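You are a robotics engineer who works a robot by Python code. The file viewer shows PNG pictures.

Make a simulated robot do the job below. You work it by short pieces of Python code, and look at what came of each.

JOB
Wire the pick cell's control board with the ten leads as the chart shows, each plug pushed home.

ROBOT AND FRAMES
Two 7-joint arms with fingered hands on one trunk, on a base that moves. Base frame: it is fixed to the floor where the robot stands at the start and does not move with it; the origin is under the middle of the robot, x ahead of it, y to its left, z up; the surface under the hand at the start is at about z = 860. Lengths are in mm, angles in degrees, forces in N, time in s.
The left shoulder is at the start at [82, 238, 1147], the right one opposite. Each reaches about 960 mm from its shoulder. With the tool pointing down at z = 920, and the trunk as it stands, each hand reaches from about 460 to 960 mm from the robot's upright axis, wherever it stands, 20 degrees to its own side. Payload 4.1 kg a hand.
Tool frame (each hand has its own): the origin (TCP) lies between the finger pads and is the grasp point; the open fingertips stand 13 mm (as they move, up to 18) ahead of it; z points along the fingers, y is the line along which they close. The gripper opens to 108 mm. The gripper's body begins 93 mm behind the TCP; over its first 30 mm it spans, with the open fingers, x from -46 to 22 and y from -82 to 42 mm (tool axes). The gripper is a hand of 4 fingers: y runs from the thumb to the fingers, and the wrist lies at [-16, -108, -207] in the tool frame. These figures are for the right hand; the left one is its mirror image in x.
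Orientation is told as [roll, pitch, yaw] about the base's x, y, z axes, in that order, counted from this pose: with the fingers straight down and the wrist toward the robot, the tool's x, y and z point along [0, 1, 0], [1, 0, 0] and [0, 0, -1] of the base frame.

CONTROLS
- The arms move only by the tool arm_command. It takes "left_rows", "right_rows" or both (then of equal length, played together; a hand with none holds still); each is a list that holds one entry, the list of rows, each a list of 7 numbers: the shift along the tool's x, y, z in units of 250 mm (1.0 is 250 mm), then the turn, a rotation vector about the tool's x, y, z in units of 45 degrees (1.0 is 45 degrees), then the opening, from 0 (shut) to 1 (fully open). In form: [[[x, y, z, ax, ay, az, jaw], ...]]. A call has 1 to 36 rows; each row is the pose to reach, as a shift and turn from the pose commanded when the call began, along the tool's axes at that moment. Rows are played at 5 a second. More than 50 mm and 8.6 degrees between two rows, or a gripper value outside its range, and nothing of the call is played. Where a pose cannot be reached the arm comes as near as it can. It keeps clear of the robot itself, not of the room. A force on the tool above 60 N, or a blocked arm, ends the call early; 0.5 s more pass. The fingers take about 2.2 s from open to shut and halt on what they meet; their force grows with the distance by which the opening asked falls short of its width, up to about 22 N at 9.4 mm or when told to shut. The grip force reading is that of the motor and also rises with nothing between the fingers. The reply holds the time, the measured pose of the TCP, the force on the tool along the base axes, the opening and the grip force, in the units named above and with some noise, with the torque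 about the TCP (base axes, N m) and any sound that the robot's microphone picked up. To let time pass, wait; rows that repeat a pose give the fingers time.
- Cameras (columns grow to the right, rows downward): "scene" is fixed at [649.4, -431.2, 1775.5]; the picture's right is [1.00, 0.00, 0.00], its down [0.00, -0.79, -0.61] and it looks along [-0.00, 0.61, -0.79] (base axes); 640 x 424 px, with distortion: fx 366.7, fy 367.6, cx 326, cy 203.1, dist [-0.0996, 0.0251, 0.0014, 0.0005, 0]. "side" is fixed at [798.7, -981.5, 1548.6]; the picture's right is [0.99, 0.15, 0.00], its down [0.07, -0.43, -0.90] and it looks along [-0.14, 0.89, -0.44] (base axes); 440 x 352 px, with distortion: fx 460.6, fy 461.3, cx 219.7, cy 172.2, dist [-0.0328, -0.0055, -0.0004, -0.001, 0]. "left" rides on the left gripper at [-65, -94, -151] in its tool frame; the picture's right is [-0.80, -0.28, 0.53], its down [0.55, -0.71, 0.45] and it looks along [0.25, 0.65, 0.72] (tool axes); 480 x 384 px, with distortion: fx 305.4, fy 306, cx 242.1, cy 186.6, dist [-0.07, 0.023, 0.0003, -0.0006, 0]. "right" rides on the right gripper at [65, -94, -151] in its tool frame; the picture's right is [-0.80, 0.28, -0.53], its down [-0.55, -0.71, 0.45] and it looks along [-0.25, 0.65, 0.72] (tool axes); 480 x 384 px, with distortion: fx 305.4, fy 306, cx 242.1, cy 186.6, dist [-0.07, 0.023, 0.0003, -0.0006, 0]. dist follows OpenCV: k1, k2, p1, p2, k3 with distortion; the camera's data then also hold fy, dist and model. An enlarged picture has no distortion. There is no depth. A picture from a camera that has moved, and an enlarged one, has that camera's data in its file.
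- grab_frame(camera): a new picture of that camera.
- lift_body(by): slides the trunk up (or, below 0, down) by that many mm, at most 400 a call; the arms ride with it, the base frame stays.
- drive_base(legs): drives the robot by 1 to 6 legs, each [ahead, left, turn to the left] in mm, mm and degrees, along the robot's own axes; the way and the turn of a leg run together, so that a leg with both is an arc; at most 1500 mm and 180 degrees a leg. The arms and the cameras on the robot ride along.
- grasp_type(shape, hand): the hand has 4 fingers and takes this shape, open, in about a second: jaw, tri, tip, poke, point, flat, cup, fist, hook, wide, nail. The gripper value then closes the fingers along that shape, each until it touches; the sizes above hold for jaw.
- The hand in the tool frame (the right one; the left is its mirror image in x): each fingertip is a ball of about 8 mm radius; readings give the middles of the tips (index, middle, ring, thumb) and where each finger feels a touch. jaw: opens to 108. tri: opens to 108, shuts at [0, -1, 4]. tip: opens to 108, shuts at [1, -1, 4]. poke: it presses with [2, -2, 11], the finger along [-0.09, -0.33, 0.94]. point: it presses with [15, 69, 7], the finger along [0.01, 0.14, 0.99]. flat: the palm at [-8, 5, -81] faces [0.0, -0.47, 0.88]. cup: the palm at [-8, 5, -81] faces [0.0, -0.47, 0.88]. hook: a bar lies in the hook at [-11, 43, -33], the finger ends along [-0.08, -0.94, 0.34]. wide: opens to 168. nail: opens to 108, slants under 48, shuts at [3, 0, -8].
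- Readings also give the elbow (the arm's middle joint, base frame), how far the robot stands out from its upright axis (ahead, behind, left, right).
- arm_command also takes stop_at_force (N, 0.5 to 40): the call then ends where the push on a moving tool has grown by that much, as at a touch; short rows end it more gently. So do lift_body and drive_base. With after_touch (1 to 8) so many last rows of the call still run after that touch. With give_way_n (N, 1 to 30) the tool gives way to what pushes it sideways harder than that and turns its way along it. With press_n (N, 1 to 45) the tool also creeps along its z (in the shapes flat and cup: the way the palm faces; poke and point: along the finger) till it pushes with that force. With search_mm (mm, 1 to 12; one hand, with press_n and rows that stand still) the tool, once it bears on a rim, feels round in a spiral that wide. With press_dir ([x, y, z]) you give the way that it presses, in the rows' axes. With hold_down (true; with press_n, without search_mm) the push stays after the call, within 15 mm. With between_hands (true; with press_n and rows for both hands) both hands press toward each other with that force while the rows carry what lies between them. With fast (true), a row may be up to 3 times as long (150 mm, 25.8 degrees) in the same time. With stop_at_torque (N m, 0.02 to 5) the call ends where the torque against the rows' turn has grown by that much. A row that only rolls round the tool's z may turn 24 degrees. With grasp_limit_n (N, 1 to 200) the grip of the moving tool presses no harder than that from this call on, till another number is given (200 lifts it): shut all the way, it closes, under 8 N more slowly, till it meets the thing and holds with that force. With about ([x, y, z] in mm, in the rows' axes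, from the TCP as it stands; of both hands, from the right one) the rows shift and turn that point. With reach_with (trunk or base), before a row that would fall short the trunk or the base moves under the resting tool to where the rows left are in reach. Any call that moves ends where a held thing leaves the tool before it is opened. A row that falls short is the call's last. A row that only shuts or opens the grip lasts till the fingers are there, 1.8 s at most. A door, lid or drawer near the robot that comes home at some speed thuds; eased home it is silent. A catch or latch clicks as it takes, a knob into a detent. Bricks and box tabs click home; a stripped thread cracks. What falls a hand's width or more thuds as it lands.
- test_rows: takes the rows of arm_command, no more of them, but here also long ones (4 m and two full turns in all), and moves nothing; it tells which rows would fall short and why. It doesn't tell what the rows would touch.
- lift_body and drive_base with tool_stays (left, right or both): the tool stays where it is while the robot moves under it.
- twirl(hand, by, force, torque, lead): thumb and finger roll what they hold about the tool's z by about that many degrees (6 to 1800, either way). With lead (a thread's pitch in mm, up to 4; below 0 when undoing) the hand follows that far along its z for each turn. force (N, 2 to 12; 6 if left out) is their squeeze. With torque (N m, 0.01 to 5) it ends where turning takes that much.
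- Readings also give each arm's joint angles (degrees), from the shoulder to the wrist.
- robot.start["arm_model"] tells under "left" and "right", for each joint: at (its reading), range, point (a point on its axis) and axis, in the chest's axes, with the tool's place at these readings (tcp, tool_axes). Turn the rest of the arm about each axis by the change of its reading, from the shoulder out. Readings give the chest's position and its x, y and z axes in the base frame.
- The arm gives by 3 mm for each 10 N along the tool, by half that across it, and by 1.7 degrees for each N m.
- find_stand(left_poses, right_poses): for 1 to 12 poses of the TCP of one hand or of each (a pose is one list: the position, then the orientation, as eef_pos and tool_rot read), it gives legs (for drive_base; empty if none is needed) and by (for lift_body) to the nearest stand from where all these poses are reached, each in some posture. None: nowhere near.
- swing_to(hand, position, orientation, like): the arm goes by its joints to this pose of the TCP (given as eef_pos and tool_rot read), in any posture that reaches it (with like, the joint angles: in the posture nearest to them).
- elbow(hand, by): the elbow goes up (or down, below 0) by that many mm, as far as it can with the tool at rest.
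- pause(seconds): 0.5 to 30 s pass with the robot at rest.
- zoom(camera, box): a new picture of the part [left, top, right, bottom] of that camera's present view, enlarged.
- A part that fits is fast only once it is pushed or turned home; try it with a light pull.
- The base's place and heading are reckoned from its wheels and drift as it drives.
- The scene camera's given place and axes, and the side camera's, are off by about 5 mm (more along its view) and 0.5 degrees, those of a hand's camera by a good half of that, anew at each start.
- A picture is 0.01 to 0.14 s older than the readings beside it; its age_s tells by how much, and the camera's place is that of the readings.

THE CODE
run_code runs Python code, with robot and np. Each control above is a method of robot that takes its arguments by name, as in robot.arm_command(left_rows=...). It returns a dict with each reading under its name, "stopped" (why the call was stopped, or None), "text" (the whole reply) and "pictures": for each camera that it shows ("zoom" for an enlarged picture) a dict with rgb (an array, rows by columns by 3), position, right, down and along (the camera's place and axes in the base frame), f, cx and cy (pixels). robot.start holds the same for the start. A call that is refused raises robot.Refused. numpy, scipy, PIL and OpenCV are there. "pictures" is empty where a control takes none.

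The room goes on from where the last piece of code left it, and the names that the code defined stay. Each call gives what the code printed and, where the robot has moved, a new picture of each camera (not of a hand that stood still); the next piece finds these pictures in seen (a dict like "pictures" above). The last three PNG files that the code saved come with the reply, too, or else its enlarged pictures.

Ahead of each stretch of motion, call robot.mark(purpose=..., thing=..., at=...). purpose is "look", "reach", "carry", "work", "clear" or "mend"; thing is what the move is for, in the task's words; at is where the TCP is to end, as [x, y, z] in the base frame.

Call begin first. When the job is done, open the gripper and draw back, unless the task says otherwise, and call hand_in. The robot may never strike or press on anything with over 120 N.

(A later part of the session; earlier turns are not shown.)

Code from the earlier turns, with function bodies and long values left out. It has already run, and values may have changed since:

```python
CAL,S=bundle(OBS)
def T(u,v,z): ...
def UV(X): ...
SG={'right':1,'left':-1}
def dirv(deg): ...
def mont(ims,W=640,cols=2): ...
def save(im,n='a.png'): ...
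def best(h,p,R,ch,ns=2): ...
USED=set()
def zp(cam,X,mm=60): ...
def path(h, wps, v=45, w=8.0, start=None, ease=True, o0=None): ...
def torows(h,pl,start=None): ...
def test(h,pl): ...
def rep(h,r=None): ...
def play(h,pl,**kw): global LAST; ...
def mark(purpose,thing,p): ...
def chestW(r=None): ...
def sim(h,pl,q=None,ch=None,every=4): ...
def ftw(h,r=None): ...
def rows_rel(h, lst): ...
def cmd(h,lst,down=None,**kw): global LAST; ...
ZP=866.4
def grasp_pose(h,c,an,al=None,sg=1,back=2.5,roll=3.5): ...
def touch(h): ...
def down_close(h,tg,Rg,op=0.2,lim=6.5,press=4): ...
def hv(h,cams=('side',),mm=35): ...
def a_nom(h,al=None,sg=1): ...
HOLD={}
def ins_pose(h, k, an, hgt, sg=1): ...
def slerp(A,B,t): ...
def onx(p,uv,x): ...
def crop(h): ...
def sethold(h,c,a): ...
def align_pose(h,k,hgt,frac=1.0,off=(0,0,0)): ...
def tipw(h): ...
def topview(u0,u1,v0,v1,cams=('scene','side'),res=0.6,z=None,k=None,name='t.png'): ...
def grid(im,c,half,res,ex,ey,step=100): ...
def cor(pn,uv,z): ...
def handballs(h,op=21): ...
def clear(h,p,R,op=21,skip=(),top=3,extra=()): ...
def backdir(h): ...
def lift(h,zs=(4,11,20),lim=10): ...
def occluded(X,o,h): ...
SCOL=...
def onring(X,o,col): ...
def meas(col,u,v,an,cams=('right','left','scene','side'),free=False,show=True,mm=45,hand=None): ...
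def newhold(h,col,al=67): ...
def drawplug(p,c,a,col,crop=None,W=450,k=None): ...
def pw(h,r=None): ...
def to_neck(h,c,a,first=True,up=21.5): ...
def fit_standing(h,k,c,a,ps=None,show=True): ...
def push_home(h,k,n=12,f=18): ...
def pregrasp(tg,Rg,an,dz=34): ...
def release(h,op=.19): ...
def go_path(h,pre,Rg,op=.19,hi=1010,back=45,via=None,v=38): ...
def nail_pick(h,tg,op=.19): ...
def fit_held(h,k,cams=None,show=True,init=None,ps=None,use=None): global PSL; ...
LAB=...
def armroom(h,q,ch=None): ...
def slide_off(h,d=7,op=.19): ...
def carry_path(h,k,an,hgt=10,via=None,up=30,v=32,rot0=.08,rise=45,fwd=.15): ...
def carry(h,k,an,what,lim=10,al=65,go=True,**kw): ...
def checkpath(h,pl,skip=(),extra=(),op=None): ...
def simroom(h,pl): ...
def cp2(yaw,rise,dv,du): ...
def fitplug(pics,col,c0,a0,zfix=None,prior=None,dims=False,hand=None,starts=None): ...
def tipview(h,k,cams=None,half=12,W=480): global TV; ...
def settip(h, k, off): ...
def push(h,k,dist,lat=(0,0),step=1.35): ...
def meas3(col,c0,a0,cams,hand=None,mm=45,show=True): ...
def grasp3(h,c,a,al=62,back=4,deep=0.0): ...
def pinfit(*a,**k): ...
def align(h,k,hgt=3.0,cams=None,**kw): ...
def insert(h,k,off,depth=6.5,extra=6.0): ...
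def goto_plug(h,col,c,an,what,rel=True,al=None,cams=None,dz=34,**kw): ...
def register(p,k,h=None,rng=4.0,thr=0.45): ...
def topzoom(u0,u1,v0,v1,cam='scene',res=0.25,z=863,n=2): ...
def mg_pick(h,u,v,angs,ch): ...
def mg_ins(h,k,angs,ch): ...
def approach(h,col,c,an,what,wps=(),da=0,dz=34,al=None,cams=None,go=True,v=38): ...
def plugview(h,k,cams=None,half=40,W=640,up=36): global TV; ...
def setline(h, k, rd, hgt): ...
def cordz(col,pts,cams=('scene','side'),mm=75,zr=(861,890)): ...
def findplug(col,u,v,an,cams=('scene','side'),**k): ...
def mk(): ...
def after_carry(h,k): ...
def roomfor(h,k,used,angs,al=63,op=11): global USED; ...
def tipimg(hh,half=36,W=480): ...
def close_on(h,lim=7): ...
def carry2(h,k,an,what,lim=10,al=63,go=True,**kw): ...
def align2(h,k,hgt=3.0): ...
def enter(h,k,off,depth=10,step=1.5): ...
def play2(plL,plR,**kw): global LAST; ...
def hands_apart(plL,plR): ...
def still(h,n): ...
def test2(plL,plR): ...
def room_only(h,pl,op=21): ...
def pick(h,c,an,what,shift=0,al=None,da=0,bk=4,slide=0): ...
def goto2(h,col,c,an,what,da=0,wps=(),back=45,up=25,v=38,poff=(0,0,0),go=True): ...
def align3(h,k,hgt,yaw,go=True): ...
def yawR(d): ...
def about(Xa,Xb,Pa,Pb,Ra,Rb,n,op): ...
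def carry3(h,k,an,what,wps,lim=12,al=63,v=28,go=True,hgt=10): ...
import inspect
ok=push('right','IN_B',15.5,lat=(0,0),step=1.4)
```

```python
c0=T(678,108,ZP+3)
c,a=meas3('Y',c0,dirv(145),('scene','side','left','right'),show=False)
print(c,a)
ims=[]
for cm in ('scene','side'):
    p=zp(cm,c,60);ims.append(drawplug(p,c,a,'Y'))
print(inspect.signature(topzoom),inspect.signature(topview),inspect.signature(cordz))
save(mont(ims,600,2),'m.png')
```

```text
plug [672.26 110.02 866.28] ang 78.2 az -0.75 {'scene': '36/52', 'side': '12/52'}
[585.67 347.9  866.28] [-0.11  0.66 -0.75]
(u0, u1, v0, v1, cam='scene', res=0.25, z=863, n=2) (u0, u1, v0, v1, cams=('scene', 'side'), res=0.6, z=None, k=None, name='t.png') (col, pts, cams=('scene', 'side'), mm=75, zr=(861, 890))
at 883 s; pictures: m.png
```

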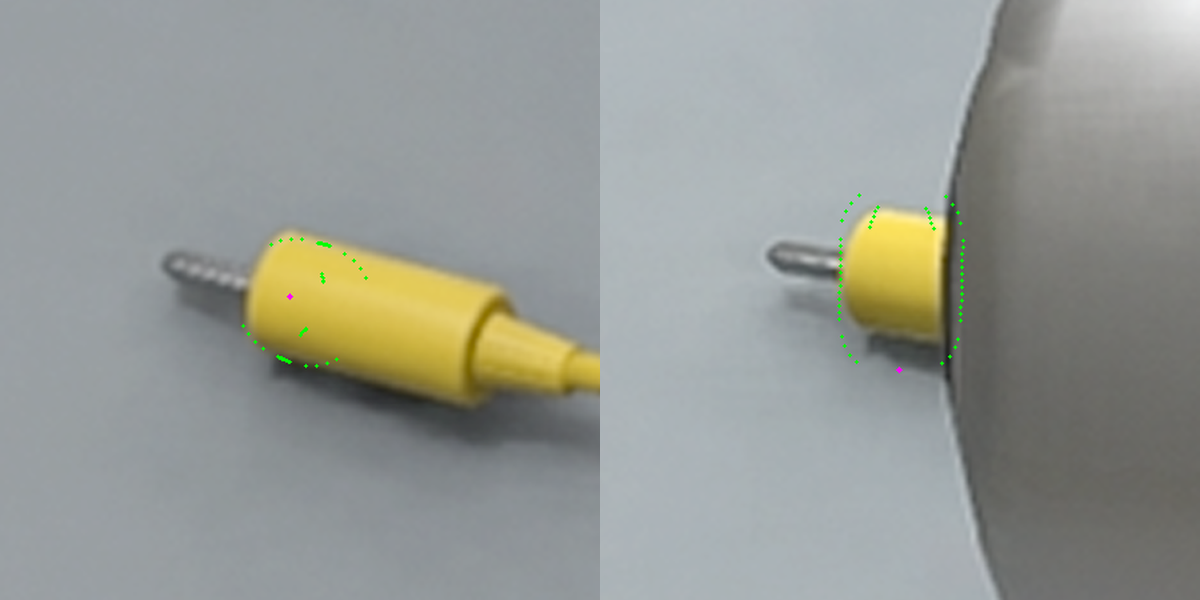

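```python
c,an=meas('Y',678,104,140,cams=('scene',),show=False)
p=zp('scene',c,60);im1=drawplug(p,c,dirv(an),'Y')
p2=zp('scene',T(790,20,900),330)
save(mont([im1,p2['rgb']],700,2),'m.png')
```

```text
plug [679.05 104.25 866.4 ] ang 139.7 az 0.00 {'scene': '48/52'}
at 883 s; pictures: m.png
```

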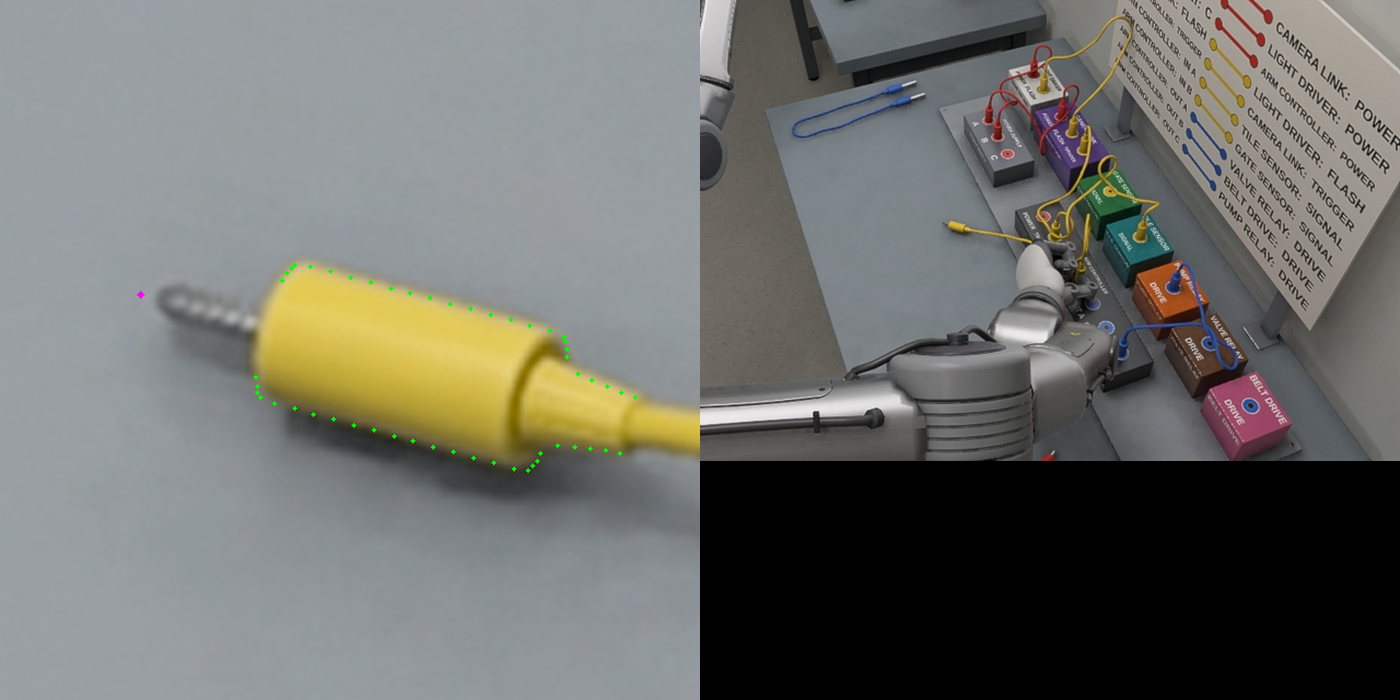

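```python
for da in (-15,-10,-5,0):
    for al in (55,62):
        tg,Rg=grasp_pose('right',c,an+da,al=al,roll=1.0,back=4)
        print(da,al,UV(tg).round(),clear('right',tg,Rg,top=4),round(best('right',tg,Rg,chestW())[0]))
print(roomfor('right','GATE',USED,[-30,-20,-10,0,10,20,30,40,50]))
old=HOLD.get('right');newhold('right','Y',63)
for a_ in (-20,-10,0,10,20,30,40):
    p,R=ins_pose('right','GATE',a_,-14);print(a_,clear('right',p,R,op=11,top=4))
HOLD['right']=old
print(UV(pw('right')[0]))
```

```text
-15 55 [680. 103. 863.] [(-1.3, 'AC', 'ring0'), (2.6, 'plate', 'ring1'), (3.7, 'table', 'th1'), (41.4, 'AC_T', 'palmB0')] 38
-15 62 [680. 103. 863.] [(4.7, 'table', 'th1'), (6.9, 'AC', 'ring0'), (7.6, 'plate', 'ring1'), (46.0, 'PS', 'idx2')] 37
-10 55 [680. 104. 863.] [(-3.4, 'AC', 'ring0'), (1.4, 'plate', 'ring1'), (3.7, 'table', 'th1'), (39.9, 'AC_T', 'palmB0')] 36
-10 62 [680. 103. 863.] [(4.1, 'AC', 'ring0'), (4.7, 'table', 'th1'), (6.7, 'plate', 'ring1'), (44.0, 'PS', 'idx2')] 37
-5 55 [680. 104. 863.] [(-5.7, 'AC', 'ring0'), (0.7, 'plate', 'ring1'), (3.7, 'table', 'th1'), (37.9, 'AC_T', 'palmB0')] 34
-5 62 [680. 103. 863.] [(3.7, 'AC', 'ring0'), (4.7, 'table', 'th1'), (6.2, 'plate', 'ring1'), (42.4, 'PS', 'idx2')] 35
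0 55 [680. 104. 863.] [(-1.9, 'AC', 'ring0'), (0.3, 'plate', 'ring1'), (3.7, 'table', 'th1'), (35.2, 'AC_T', 'palmB0')] 31
0 62 [681. 103. 863.] [(4.7, 'table', 'th1'), (5.8, 'plate', 'ring1'), (6.6, 'AC', 'ring0'), (41.5, 'PS', 'idx2')] 33
[(-30, 25.8, 'CL_T', 'idx2', 17), (-20, 32.7, 'CL_T', 'idx2', 24), (-10, 28.4, 'AC_Tn', 'th3', 27), (0, 25.0, 'AC_Tn', 'palmA0', 25), (10, 18.5, 'IN_B', 'cam0', 30), (20, 10.6, 'IN_Bn', 'cam0', 22), (30, 22.4, 'AC_Tn', 'palmA0', -1), (40, 22.5, 'TILEn', 'th2', -1), (50, 9.2, 'PUMPn', 'cam0', -1)]
-20 [(8.3, 'GATE', 'th0'), (23.9, 'CL', 'idx2'), (32.7, 'CL_T', 'idx2'), (34.8, 'AC_Tn', 'th2')]
-10 [(8.3, 'GATE', 'th0'), (26.1, 'CL', 'idx2'), (28.4, 'AC_Tn', 'th3'), (35.3, 'AC', 'cam0')]
0 [(8.3, 'GATE', 'th0'), (25.0, 'AC_Tn', 'palmA0'), (25.7, 'AC', 'cam0'), (30.0, 'CL', 'idx2')]
10 [(8.3, 'GATE', 'th0'), (18.1, 'AC', 'cam0'), (18.5, 'IN_B', 'cam0'), (19.1, 'IN_Bn', 'cam0')]
20 [(8.3, 'GATE', 'th0'), (10.6, 'IN_Bn', 'cam0'), (10.7, 'IN_B', 'cam0'), (17.5, 'AC', 'cam0')]
30 [(8.3, 'GATE', 'th0'), (17.5, 'AC', 'cam0'), (22.4, 'AC_Tn', 'palmA0'), (24.2, 'IN_B', 'cam0')]
40 [(8.3, 'GATE', 'th0'), (18.0, 'AC', 'cam0'), (22.5, 'TILEn', 'th2'), (22.8, 'TILE', 'th2')]
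[800.44 -80.1  918.09]
at 883 s; pictures: none, as the robot has not moved
```

```python
c2,an2=goto2('right','Y',c,an,'second plug of the yellow lead (IN B - gate sensor)',da=-11,wps=[(720,-50,975,.3),(690,30,960,.7)],go=False)
```

```text
rows 16 least room [((5.1, 'AC', 'ring1'), 15), ((13.6, 'AC', 'ring1'), 14)] | every row is in reach
arm room ((110, 'table'), 0, 25, 0) least margin 25 end q [  82   16 -120   64   10    8  130]
NOT MOVED
at 883 s; pictures: scene, side
```

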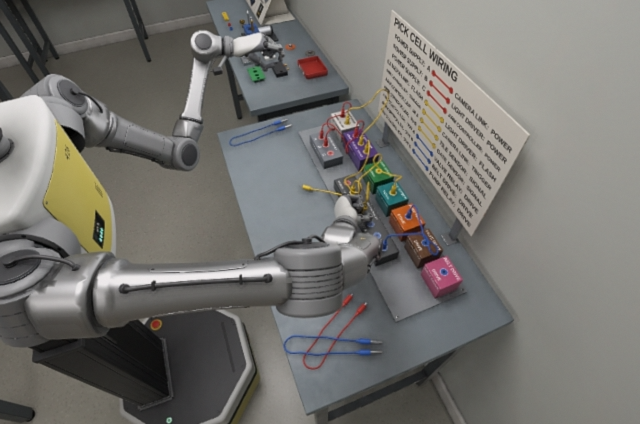

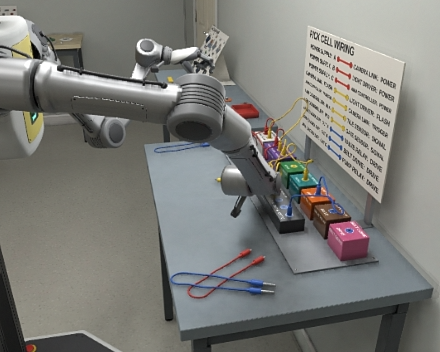

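```python
c2,an2=goto2('right','Y',c,an,'second plug of the yellow lead (IN B - gate sensor)',da=-11,wps=[(720,-50,975,.3),(685,30,960,.7)],poff=(-8,4,0))
```

```text
rows 16 least room [((12.3, 'AC', 'ring1'), 15), ((18.8, 'AC', 'ring1'), 14)] | every row is in reach
arm room ((110, 'table'), 0, 25, 0) least margin 25 end q [  82   16 -120   66   10    7  130]
right t=884.5 uvz=[802.71 -80.32 916.79] F=[-0.6 -0.5  0.3] open=21.2 ff=0.1 q=[82, 31, -123, 68, -82, -27, 117] stop=None | right joints allow a turn about the tool's z of: [200.0, -50.0]
right t=888.9 uvz=[686.04  87.26 897.6 ] F=[0.6 0.4 0.2] open=21.2 ff=0.0 q=[82, 18, -119, 70, 11, 4, 128] stop=None | right joints allow a turn about the tool's z of: [40.0, -50.0]
plug [678.89 103.33 866.4 ] ang 137.0 az -0.00 {'right': '28/29'}
at 889 s; pictures: scene, right, side, m.png
```

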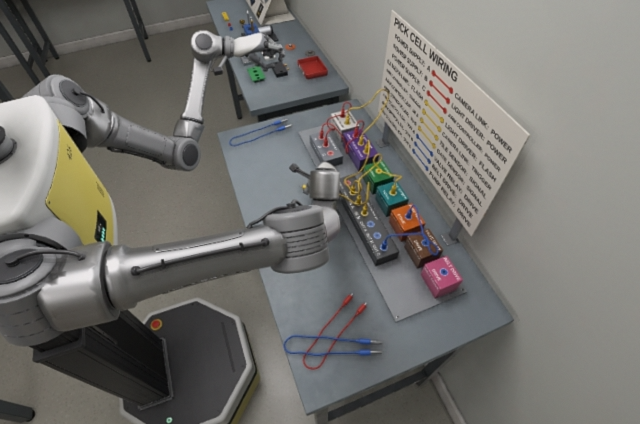

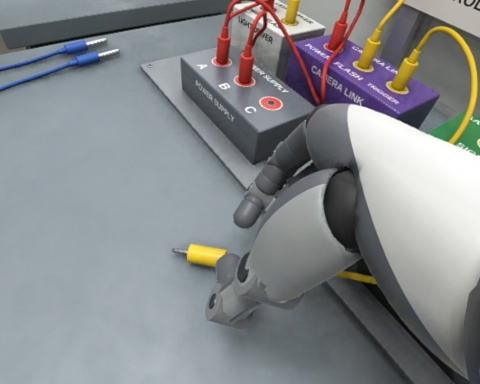

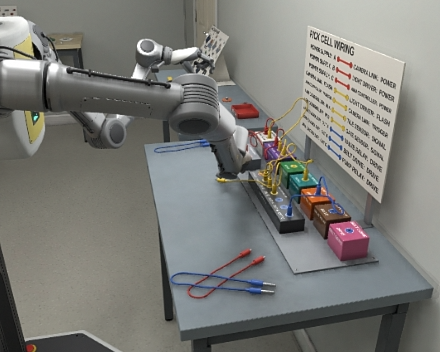

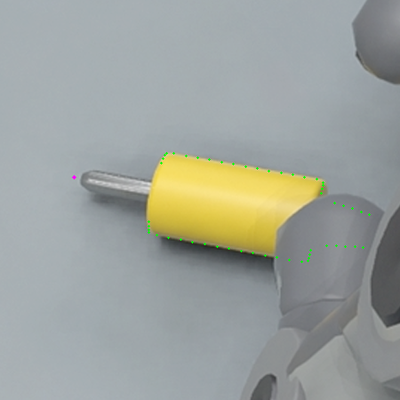

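```python
c3,a3=meas3('Y',c2,dirv(an2),('right','side','scene'),hand='right',show=False)
ims=[drawplug(zp(cm,c3,45),c3,a3,'Y') for cm in ('right','side')]
ims+= [zp('scene',T(850,0,930),130)['rgb'],zp('side',T(850,0,940),130)['rgb']]
save(mont(ims,700,2),'m.png')
```

```text
plug [678.41 102.04 868.85] ang 131.8 az -0.16 {'right': '29/29', 'side': '35/40', 'scene': '0/0'}
at 889 s; pictures: m.png
```

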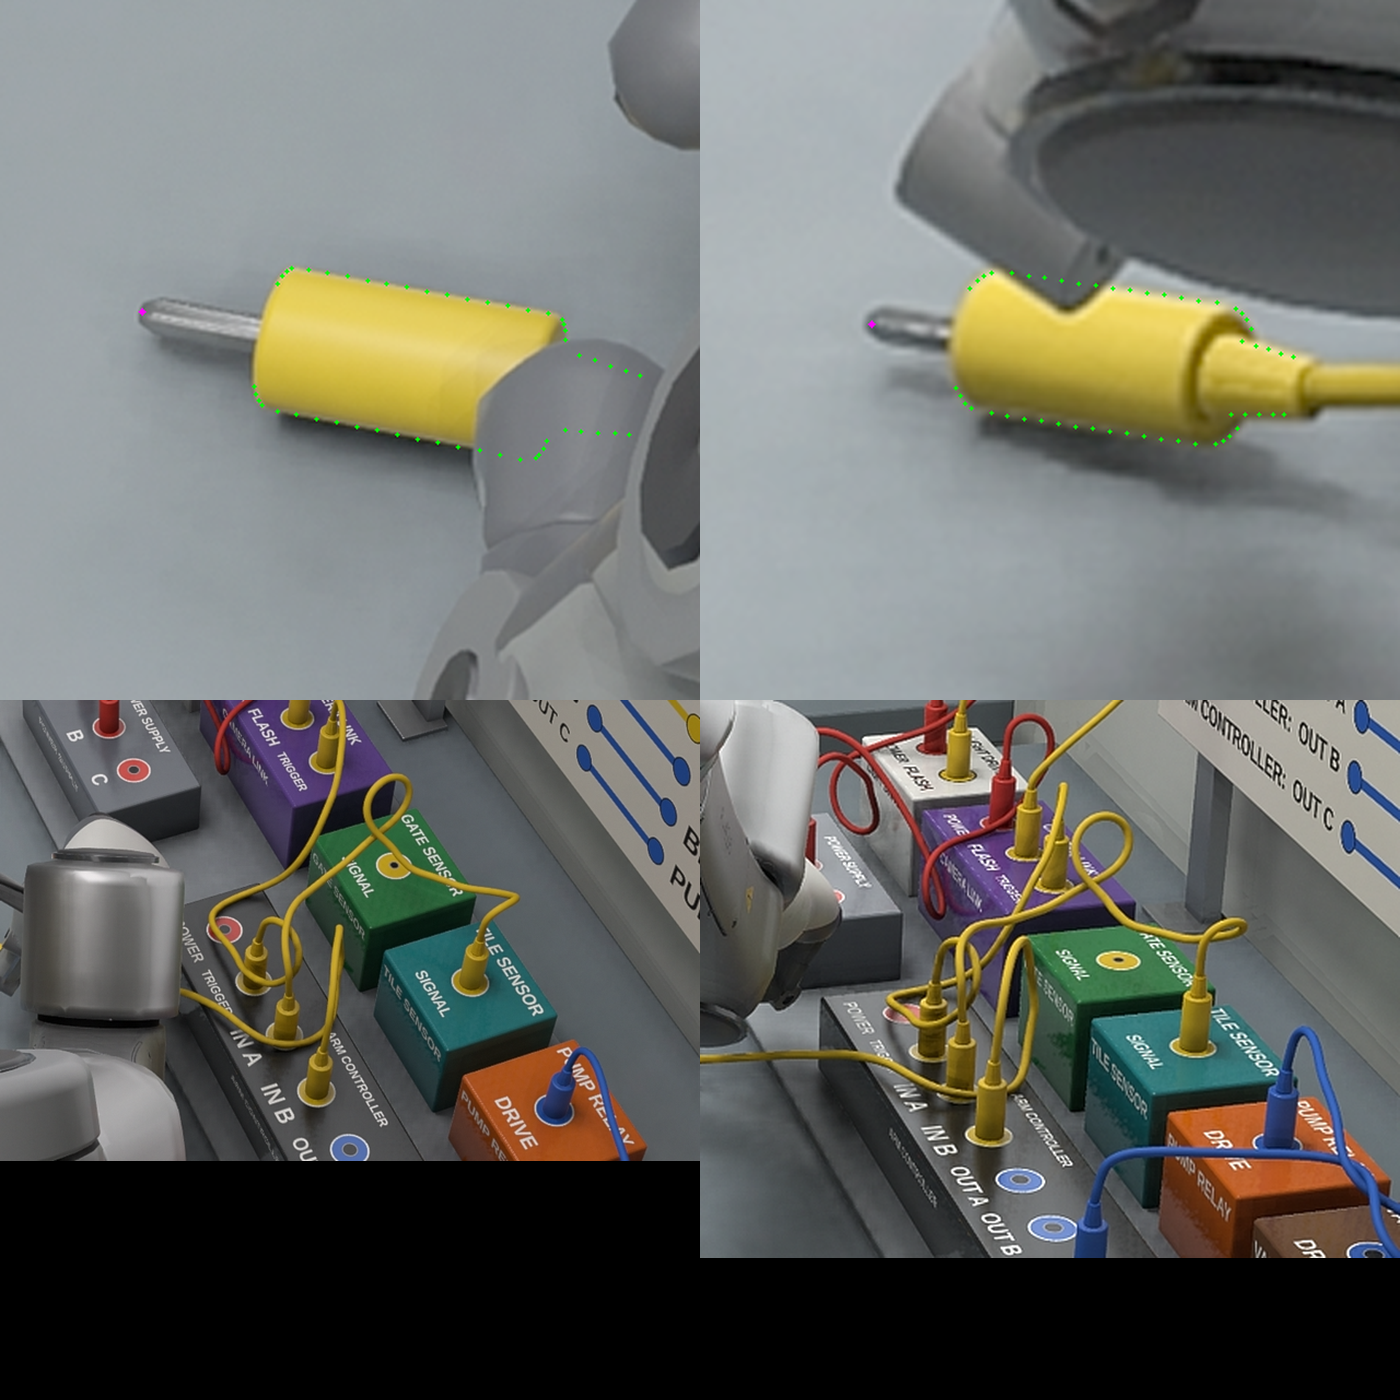

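```python
pa=zp('scene',T(860,0,955),95);pb=zp('side',T(860,0,955),95)
from PIL import Image,ImageDraw
def gridim(p,s=2,st=50):
    im=Image.fromarray(p['rgb']).resize((p['rgb'].shape[1]*s,p['rgb'].shape[0]*s),Image.BICUBIC);d=ImageDraw.Draw(im)
    for x in range(0,p['rgb'].shape[1],st): d.line([(x*s,0),(x*s,8)],fill='white');d.text((x*s+2,8),str(x),fill='white')
    for y in range(0,p['rgb'].shape[0],st): d.line([(0,y*s),(8,y*s)],fill='white');d.text((10,y*s),str(y),fill='white')
    for x in range(0,p['rgb'].shape[1],st):
        for y in range(0,p['rgb'].shape[0],st): d.ellipse([x*s-1,y*s-1,x*s+1,y*s+1],fill='white')
    return np.array(im)
save(gridim(pa),'a.png');save(gridim(pb),'b.png');print(pa['rgb'].shape,pb['rgb'].shape);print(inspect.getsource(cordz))
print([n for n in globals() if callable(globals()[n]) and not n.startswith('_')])
```

```text
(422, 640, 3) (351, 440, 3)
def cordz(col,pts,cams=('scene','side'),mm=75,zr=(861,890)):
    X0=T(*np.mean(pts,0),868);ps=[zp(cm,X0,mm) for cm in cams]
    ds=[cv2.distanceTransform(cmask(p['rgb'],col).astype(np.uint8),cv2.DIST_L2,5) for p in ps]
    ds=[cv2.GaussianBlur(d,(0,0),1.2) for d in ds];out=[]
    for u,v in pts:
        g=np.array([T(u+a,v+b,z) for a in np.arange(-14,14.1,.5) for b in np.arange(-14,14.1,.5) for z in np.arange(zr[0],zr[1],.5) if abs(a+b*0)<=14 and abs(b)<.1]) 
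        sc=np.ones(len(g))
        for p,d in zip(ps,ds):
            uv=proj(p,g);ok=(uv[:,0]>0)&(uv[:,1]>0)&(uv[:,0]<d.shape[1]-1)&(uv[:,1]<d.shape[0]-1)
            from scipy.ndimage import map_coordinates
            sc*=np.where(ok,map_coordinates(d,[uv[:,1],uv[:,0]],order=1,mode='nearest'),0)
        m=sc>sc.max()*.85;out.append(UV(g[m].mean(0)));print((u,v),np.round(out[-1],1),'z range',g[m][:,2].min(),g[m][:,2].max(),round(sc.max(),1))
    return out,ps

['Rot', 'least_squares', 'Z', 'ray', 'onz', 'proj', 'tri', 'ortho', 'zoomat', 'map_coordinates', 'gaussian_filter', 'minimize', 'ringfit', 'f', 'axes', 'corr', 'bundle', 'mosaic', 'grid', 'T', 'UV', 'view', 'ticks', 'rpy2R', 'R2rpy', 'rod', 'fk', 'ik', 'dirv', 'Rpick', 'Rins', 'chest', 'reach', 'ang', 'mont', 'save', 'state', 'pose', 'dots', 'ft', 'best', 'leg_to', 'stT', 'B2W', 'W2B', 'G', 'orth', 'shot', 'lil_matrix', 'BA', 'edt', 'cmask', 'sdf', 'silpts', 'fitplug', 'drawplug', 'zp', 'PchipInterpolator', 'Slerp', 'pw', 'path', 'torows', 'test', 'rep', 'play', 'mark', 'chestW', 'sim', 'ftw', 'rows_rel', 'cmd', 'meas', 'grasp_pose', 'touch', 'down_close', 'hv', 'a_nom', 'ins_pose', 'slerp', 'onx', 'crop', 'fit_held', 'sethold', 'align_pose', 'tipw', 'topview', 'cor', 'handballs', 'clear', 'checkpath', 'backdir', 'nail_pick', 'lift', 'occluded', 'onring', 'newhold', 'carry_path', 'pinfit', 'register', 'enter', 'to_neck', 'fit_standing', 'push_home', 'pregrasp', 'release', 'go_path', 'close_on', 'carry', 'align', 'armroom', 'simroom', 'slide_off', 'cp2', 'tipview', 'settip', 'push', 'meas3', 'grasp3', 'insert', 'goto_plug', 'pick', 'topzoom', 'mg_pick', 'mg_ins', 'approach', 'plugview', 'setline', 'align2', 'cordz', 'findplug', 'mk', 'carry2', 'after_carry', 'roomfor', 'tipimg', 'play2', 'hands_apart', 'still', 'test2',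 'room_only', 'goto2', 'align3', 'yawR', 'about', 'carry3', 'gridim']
at 889 s; pictures: a.png, b.png
```

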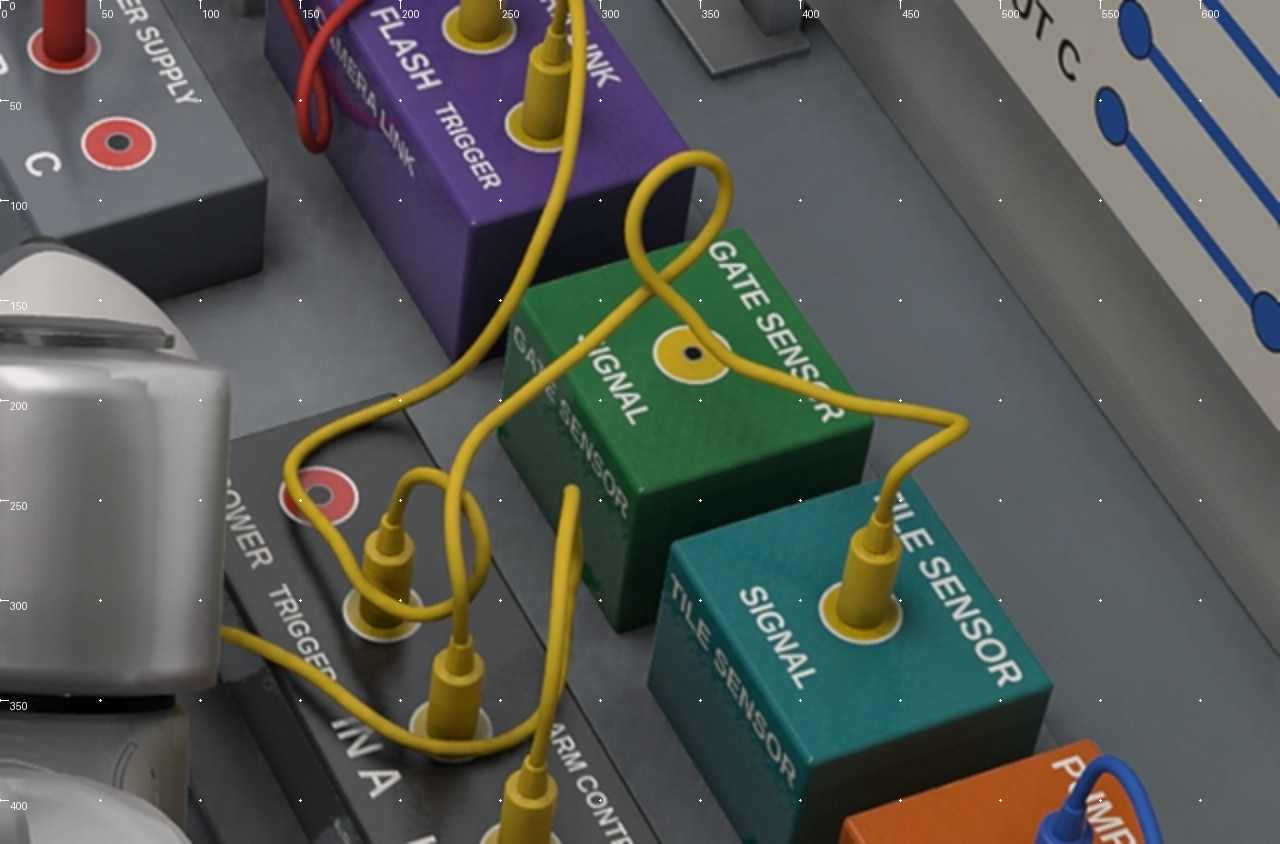

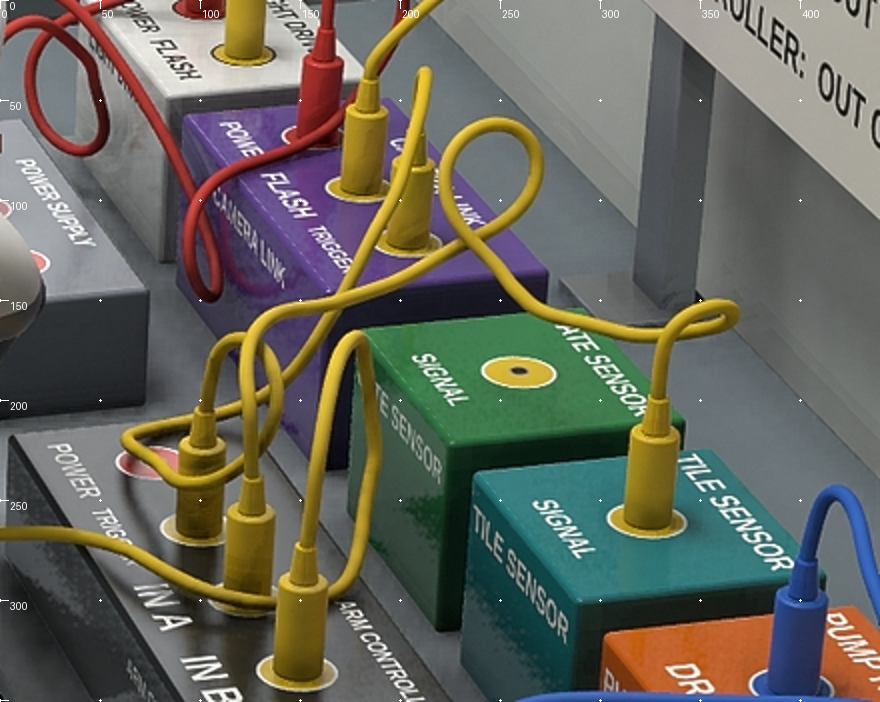

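```python
def dens(P,n=20):
    P=np.array(P,float);return np.concatenate([np.linspace(a,b,n,endpoint=False) for a,b in zip(P[:-1],P[1:])]+[P[-1:]])
def tri_curve(pa,A,pb,B,s=2,every=10):
    A=dens(A,10)/s;B=dens(B,25)/s
    def rays(p,P):
        d=np.array([np.array(p['along'])+(x-p['cx'])/p['f']*np.array(p['right'])+(y-p['cy'])/p['f']*np.array(p['down']) for x,y in P]);return np.array(p['position']),d/np.linalg.norm(d,axis=1)[:,None]
    oa,da=rays(pa,A);ob,db=rays(pb,B)
    n=np.cross(da[:,None],db[None]);nn=np.linalg.norm(n,axis=2);D=np.abs(n@(ob-oa))/nn
    C=np.full(D.shape,1e9);C[0,0]=D[0,0]
    for i in range(len(A)):
        for j in range(len(B)):
            if i or j: C[i,j]=D[i,j]+min(C[i-1,j] if i else 1e9,C[i,j-1] if j else 1e9,C[i-1,j-1] if i and j else 1e9)
    i,j=len(A)-1,len(B)-1;m={}
    while i or j:
        m.setdefault(i,[]).append(j)
        k=np.argmin([C[i-1,j-1] if i and j else 1e9,C[i-1,j] if i else 1e9,C[i,j-1] if j else 1e9]);i,j=[(i-1,j-1),(i-1,j),(i,j-1)][k]
    m.setdefault(0,[]).append(0);out=[]
    for i in range(0,len(A),every):
        j=m[i][len(m[i])//2];t=np.linalg.lstsq(np.c_[da[i],-db[j]],ob-oa,rcond=None)[0];out.append(UV((oa+t[0]*da[i]+ob+t[1]*db[j])/2))
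    return np.array(out)
A=[(461,640),(453,540),(460,470),(490,422),(580,350),(655,285),(705,240),(727,190),(700,157),(655,178),(632,230),(655,285),(700,330),(740,365),(860,405),(935,413),(963,425),(935,445),(897,472),(884,515)]
B=[(252,478),(248,400),(252,345),(275,315),(360,293),(475,238),(520,208),(536,165),(500,124),(462,142),(447,185),(475,238),(505,278),(545,312),(640,333),(705,328),(733,315),(712,306),(670,330),(658,398)]
L6=tri_curve(pa,A,pb,B);print(L6.round());print(UV(S['GATE']))
```

```text
[[795. -40. 943.]
 [798. -24. 963.]
 [806.  -9. 970.]
 [819.   2. 970.]
 [851.  17. 970.]
 [876.  27. 974.]
 [892.  32. 980.]
 [899.  36. 991.]
 [896.  46. 995.]
 [880.  39. 999.]
 [872.  34. 988.]
 [867.  12. 992.]
 [883.  13. 968.]
 [890.   3. 962.]
 [911. -22. 965.]
 [922. -37. 973.]
 [922. -49. 981.]
 [910. -56. 987.]
 [902. -55. 978.]
 [900. -55. 963.]]
[899.57  39.68 926.5 ]
at 889 s; pictures: none, as the robot has not moved
```

```python
cc=T(678.6,102.4,ZP)
ok=pick('right',cc,133,'second plug of the yellow lead (IN B - gate sensor)',al=64,da=-5,bk=3.5);print(ok)
```

```text
room [(5.0, 'table', 'th1'), (7.1, 'AC', 'ring0'), (8.7, 'plate', 'ring1')]
path room (8.0, 'table', 'th1')
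right t=890.1 uvz=[680.31 101.35 865.2 ] F=[-0.6 -0.7  0.4] open=21.2 ff=0.0 q=[81, 14, -120, 66, 12, 2, 127] stop=None | right joints allow a turn about the tool's z of: [40.0, -40.0]
err [-0.4   0.19 -2.23]
right t=891.1 uvz=[681.85 101.18 860.  ] F=[-0.7  1.6  3.7] open=21.7 ff=0.0 q=[80, 13, -120, 65, 12, 2, 127] stop=None | left_mean force: [-0.29, 0.02, 0.08] ; right_mean force: [0.47, 0.73, 3.3] ; right_touch: [[-3.4, 13.2, -0.2], -, -, -] ; right joints allow a turn about the tool's z of: [40.0, -40.0]
tips [1.3, 18.0, -7.5] [0.5, -19.1, -9.0] touch [[-3.4, 13.2, -0.2], None, None, None]
err [-1.94  0.35  2.97]
right t=892.8 uvz=[681.56 100.98 859.9 ] F=[-0.3 -0.7  2.9] open=7.8 ff=4.7 q=[80, 13, -120, 65, 12, 2, 127] stop=None | left_mean force: [-0.22, -0.04, -0.17] ; right_mean force: [0.38, -0.35, 2.36] ; right_touch: [[0.6, 8.0, -3.8], -, -, [1.3, -6.8, -7.0]] ; right joints allow a turn about the tool's z of: [40.0, -40.0]
tips [3.5, 11.9, -7.2] [0.3, -13.2, -9.1] touch [[0.6, 8.0, -3.8], None, None, [1.3, -6.8, -7.0]]
False
at 893 s; pictures: scene, right, side
```

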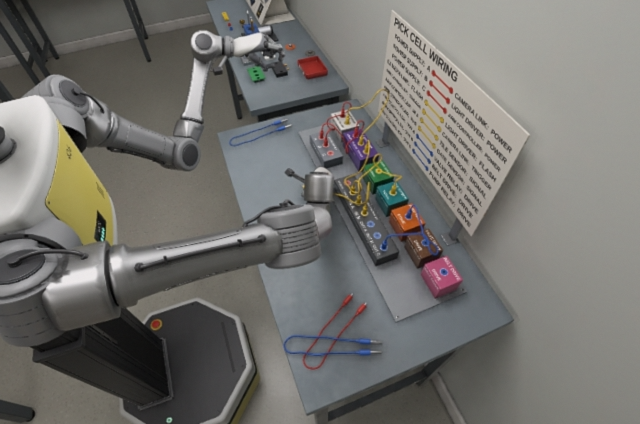

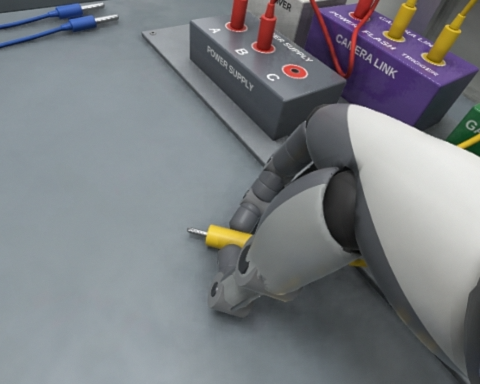

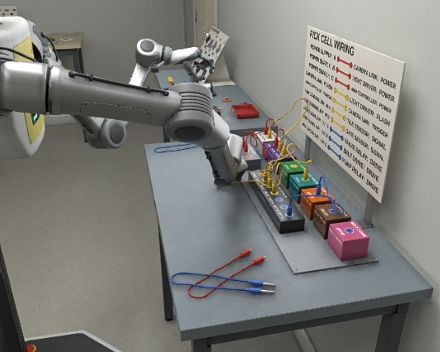

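```python
c4,a4=meas3('Y',cc+[0,0,2],dirv(132),('right','side'),hand='right',show=False)
p0,Rs=pw('right');print(Rs.T@(c4-p0),Rs.T@a4)
ims=[drawplug(zp(cm,c4,45),c4,a4,'Y') for cm in ('right','side')]
save(mont(ims,600,2),'m.png')
```

```text
plug [679.65 106.08 862.  ] ang 168.5 az 0.69 {'right': '25/29'}
[5.6  1.6  0.35] [ 0.79 -0.48 -0.37]
at 893 s; pictures: m.png
```

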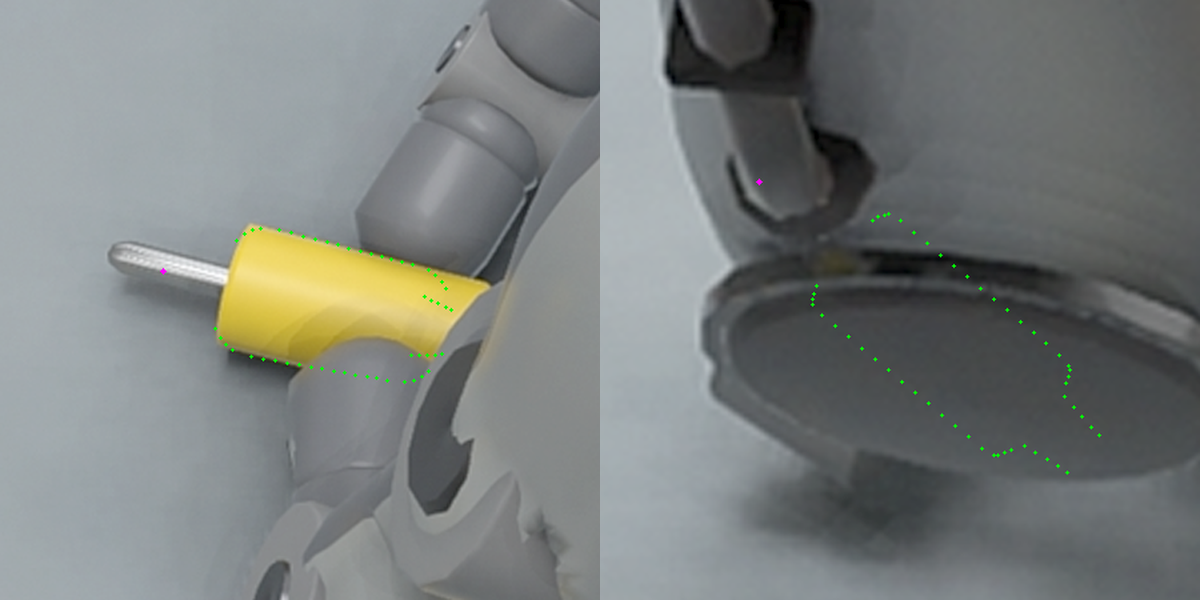

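```python
p0,Rs=pw('right');mark('carry','second plug of the yellow lead to '+LAB['GATE'],S['GATE']+[0,0,35])
r=play('right',[(p0+[0,0,4],Rs,0.),(p0+[0,0,11],Rs,0.),(p0+[0,0,20],Rs,0.)],grasp_limit_n=12);touch('right')
p0,Rs=pw('right');X=p0+Rs@np.array([3,0,-5.])
save(mont([zp(cm,X,45)['rgb'] for cm in ('right','side')],600,2),'m.png')
```

```text
right t=893.9 uvz=[680.45 101.72 879.5 ] F=[ 0.  -0.8 -0.6] open=8.8 ff=6.1 q=[83, 14, -121, 68, 12, 2, 128] stop=None | right_touch: [[1.9, 6.3, -7.2], -, -, [2.0, -6.3, -8.5]] ; right joints allow a turn about the tool's z of: [40.0, -50.0]
tips [3.5, 11.9, -7.2] [0.3, -13.2, -9.1] touch [[1.9, 6.3, -7.2], None, None, [2.0, -6.3, -8.5]]
at 894 s; pictures: scene, right, side, m.png
```

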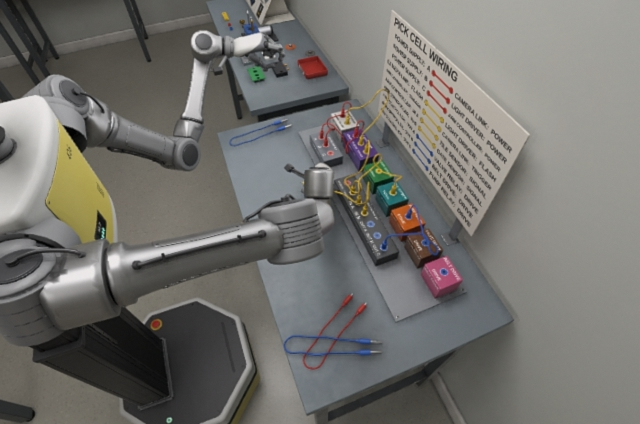

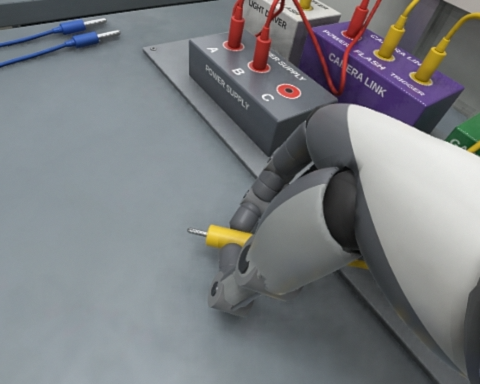

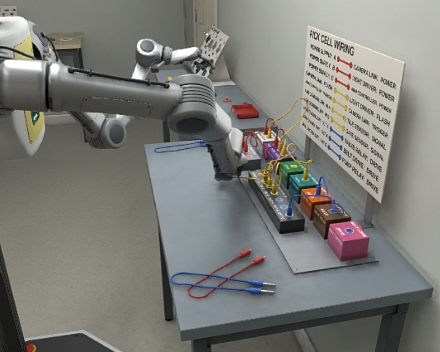

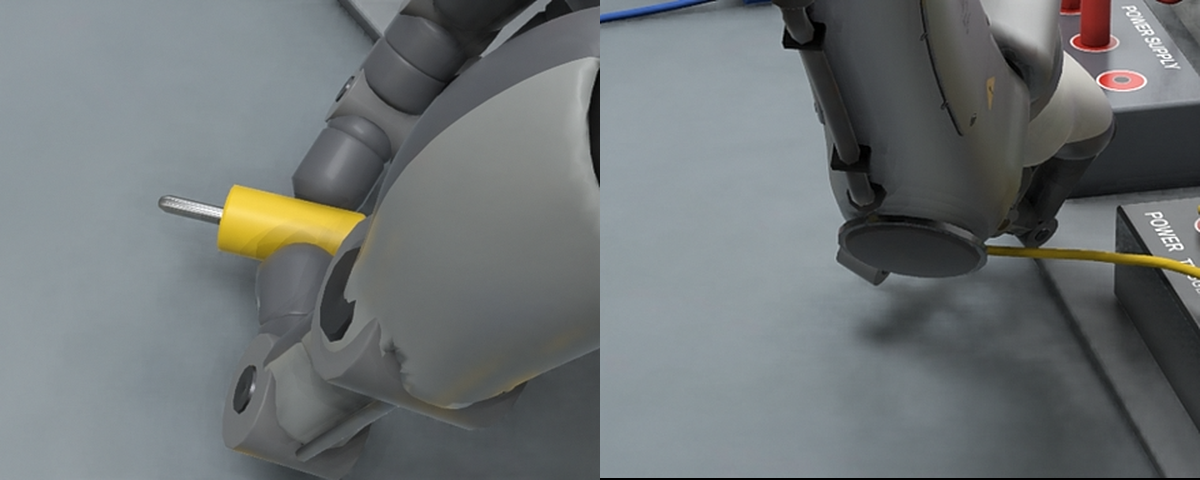

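```python
def carry4(h,k,an,what,wps,lim=12,al=63,v=28,go=True,hgt=10,cz=-5.8):
    newhold(h,SCOL[k],al);HOLD[h]['a']=a_nom(h,al);HOLD[h]['c']=np.array([1.0*SG[h],-.3,cz])+3.5*HOLD[h]['a']
    ph,Ri=ins_pose(h,k,an,hgt);p0,Rs=pw(h);w=[(T(*x[:3]),slerp(Rs,Ri,x[3])) for x in wps];print('end',UV(ph))
    pl=path(h,w+[(ph,Ri)],v=v,w=7,o0=0)
    ok=checkpath(h,pl,op=11);ar=simroom(h,pl)
    if not go or not ok or ar<15: print('NOT MOVED');return False
    mark('carry',what+' to '+LAB[k],ph);r=play(h,pl,grasp_limit_n=lim);return after_carry(h,k)
W=[(683,100,935,.12),(715,88,1000,.5),(800,78,1015,.9),(875,76,995,1.0),(898,60,974,1.0)]
carry4('right','GATE',-10,'second plug of the yellow lead',W,al=60,cz=-7,go=False)
```

```text
end [906.09  38.84 964.06]
rows 19 least room [((22.5, 'AC', 'ring1'), 0), ((32.6, 'GATE', 'idx0'), 18)] | every row is in reach
arm room ((112, 'AC'), 18, 11, 0) least margin 3 end q [  88    5 -136   39  -30  -16  103]
NOT MOVED
at 894 s; pictures: scene, side
```

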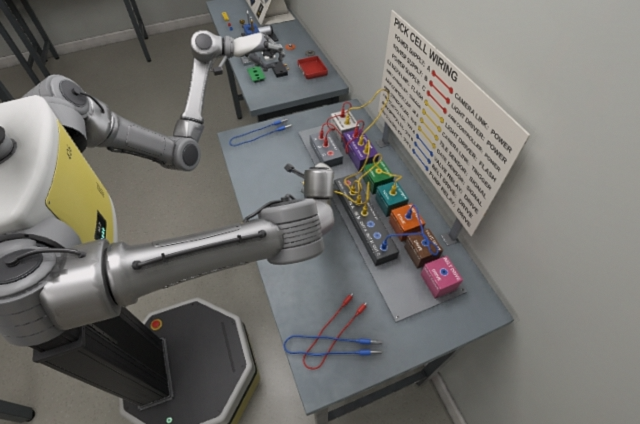

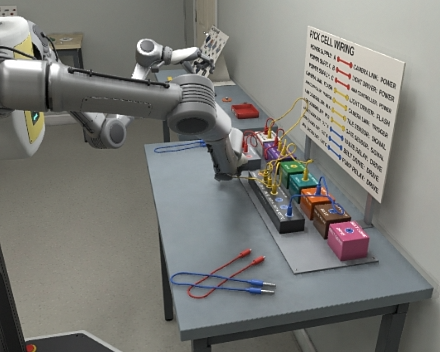

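```python
for a_ in (-5,0,5,10):
    carry4('right','GATE',a_,'second plug of the yellow lead',W,al=60,cz=-7,go=False)
print([j['range'] for j in robot.start['arm_model']['right']['joints']] if 'joints' in robot.start['arm_model']['right'] else robot.start['arm_model']['right'])
```

```text
end [906.14  39.41 964.06]
rows 20 least room [((22.3, 'AC', 'ring1'), 0), ((32.6, 'GATE', 'idx0'), 19)] | every row is in reach
arm room ((111, 'AC'), 19, 26, 0) least margin 4 end q [  84    8 -121   34  -64   -9  120]
NOT MOVED
end [906.13  39.98 964.06]
rows 20 least room [((22.3, 'AC', 'ring1'), 0), ((32.6, 'GATE', 'idx0'), 19)] | every row is in reach
arm room ((109, 'AC'), 19, 30, 0) least margin 10 end q [ 64   8 -64  32 -75   8  68]
NOT MOVED
end [906.08  40.55 964.06]
rows 20 least room [((22.4, 'AC', 'ring1'), 0), ((32.6, 'GATE', 'idx0'), 19)] | every row is in reach
arm room ((108, 'AC'), 19, 29, 0) least margin 17 end q [ 61   6 -56  31 -66  14  47]
NOT MOVED
end [905.98  41.12 964.06]
rows 20 least room [((22.4, 'AC', 'ring1'), 0), ((32.6, 'GATE', 'idx0'), 19)] | every row is in reach
arm room ((107, 'AC'), 19, 26, 0) least margin 22 end q [ 61   5 -53  28 -57  20  35]
NOT MOVED
{'at': [103.05, 52.53, -60.56, 131.62, 83.25, -100.07, 100.15], 'range': [[-66.0, 170.0], [-23.0, 147.0], [-147.0, 147.0], [2.0, 144.0], [-164.0, 164.0], [-115.0, 115.0], [-172.0, 172.0]], 'point': [[66.1, -167.2, 0.3], [87.2, -232.9, 25.8], [178.4, -290.2, 65.8], [403.0, -396.9, 170.7], [403.8, -288.4, 190.2], [400.0, -59.5, 237.3], [433.4, -59.4, 193.6]], 'axis': [[-0.001, -0.9557, 0.2943], [0.2289, -0.2867, -0.9303], [0.7935, -0.4986, 0.3489], [-0.4765, -0.1525, 0.8658], [-0.2442, 0.9691, 0.0363], [0.7827, 0.1748, 0.5974], [0.6064, 0.0022, -0.7952]], 'slides': [False, False, False, False, False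, False, False], 'tcp': [509.4, -42.7, 31.0], 'tool_axes': [[-0.0002, 1.0, 0.0026], [1.0, 0.0002, 0.0057], [0.0057, 0.0026, -1.0]], '_ax': [array([-0.  , -0.96,  0.29]), array([ 0.23, -0.29, -0.93]), array([ 0.79, -0.5 ,  0.35]), array([-0.48, -0.15,  0.87]), array([-0.24,  0.97,  0.04]), array([0.78, 0.17, 0.6 ]), array([ 0.61,  0.  , -0.8 ])], '_pt': [array([  66.1, -167.2,    0.3]), array([  87.2, -232.9,   25.8]), array([ 178.4, -290.2,   65.8]), array([ 403. , -396.9,  170.7]), array([ 403.8, -288.4,  190.2]), array([400. , -59.5, 237.3]), array([433.4, -59.4, 193.6])], '_R': array([[-0.  ,  1.  ,  0.01],
       [ 1.  ,  0.  ,  0.  ],
       [ 0.  ,  0.01, -1.  ]])}
at 894 s; pictures: scene, side
```

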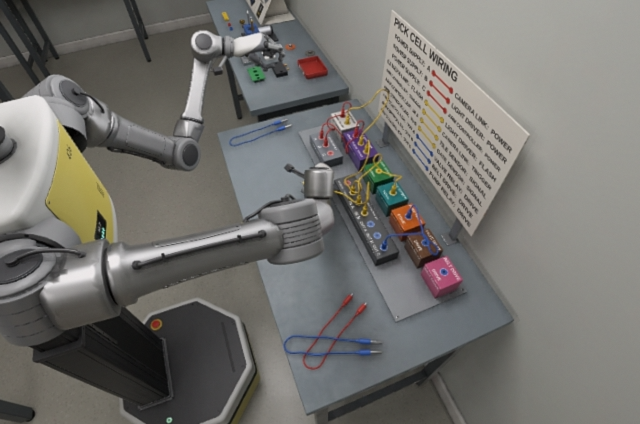

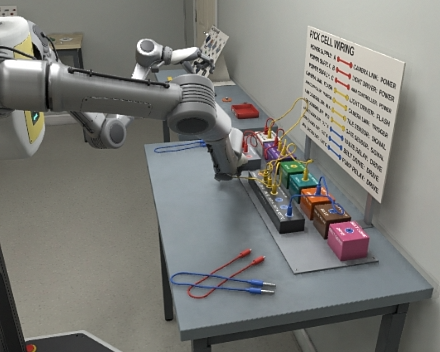

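```python
W=[(683,100,935,.12),(715,88,1000,.5),(800,76,1015,.9),(872,72,995,1.0),(898,58,974,1.0)]
carry4('right','GATE',3,'second plug of the yellow lead',W,al=60,cz=-7)
```

```text
end [906.11  40.33 964.06]
rows 20 least room [((22.3, 'AC', 'ring1'), 0), ((32.6, 'GATE', 'idx0'), 19)] | every row is in reach
arm room ((108, 'AC'), 19, 29, 0) least margin 14 end q [ 62   6 -57  31 -70  12  54]
right t=899.1 uvz=[905.47  38.88 965.9 ] F=[ 0.9 -0.3 -0.1] open=5.1 ff=5.1 q=[63, 9, -64, 35, -68, 10, 59] stop=None | right_touch: [[2.0, 7.5, -6.9], -, -, [0.9, -5.3, -7.3]] ; right joints allow a turn about the tool's z of: [30.0, -50.0]
tips [3.5, 11.9, -7.2] [2.0, -10.7, -7.7] touch [[2.0, 7.5, -6.9], None, None, [0.9, -5.3, -7.3]]
reg None 2.54466191348815
tip expected [-0.59 -1.53 11.83]
right right= [ 0.57 -0.82  0.  ] px/mm 10.0
side right= [ 0.92 -0.38  0.  ] px/mm 10.0
at 899 s; pictures: scene, right, side, m.png
```

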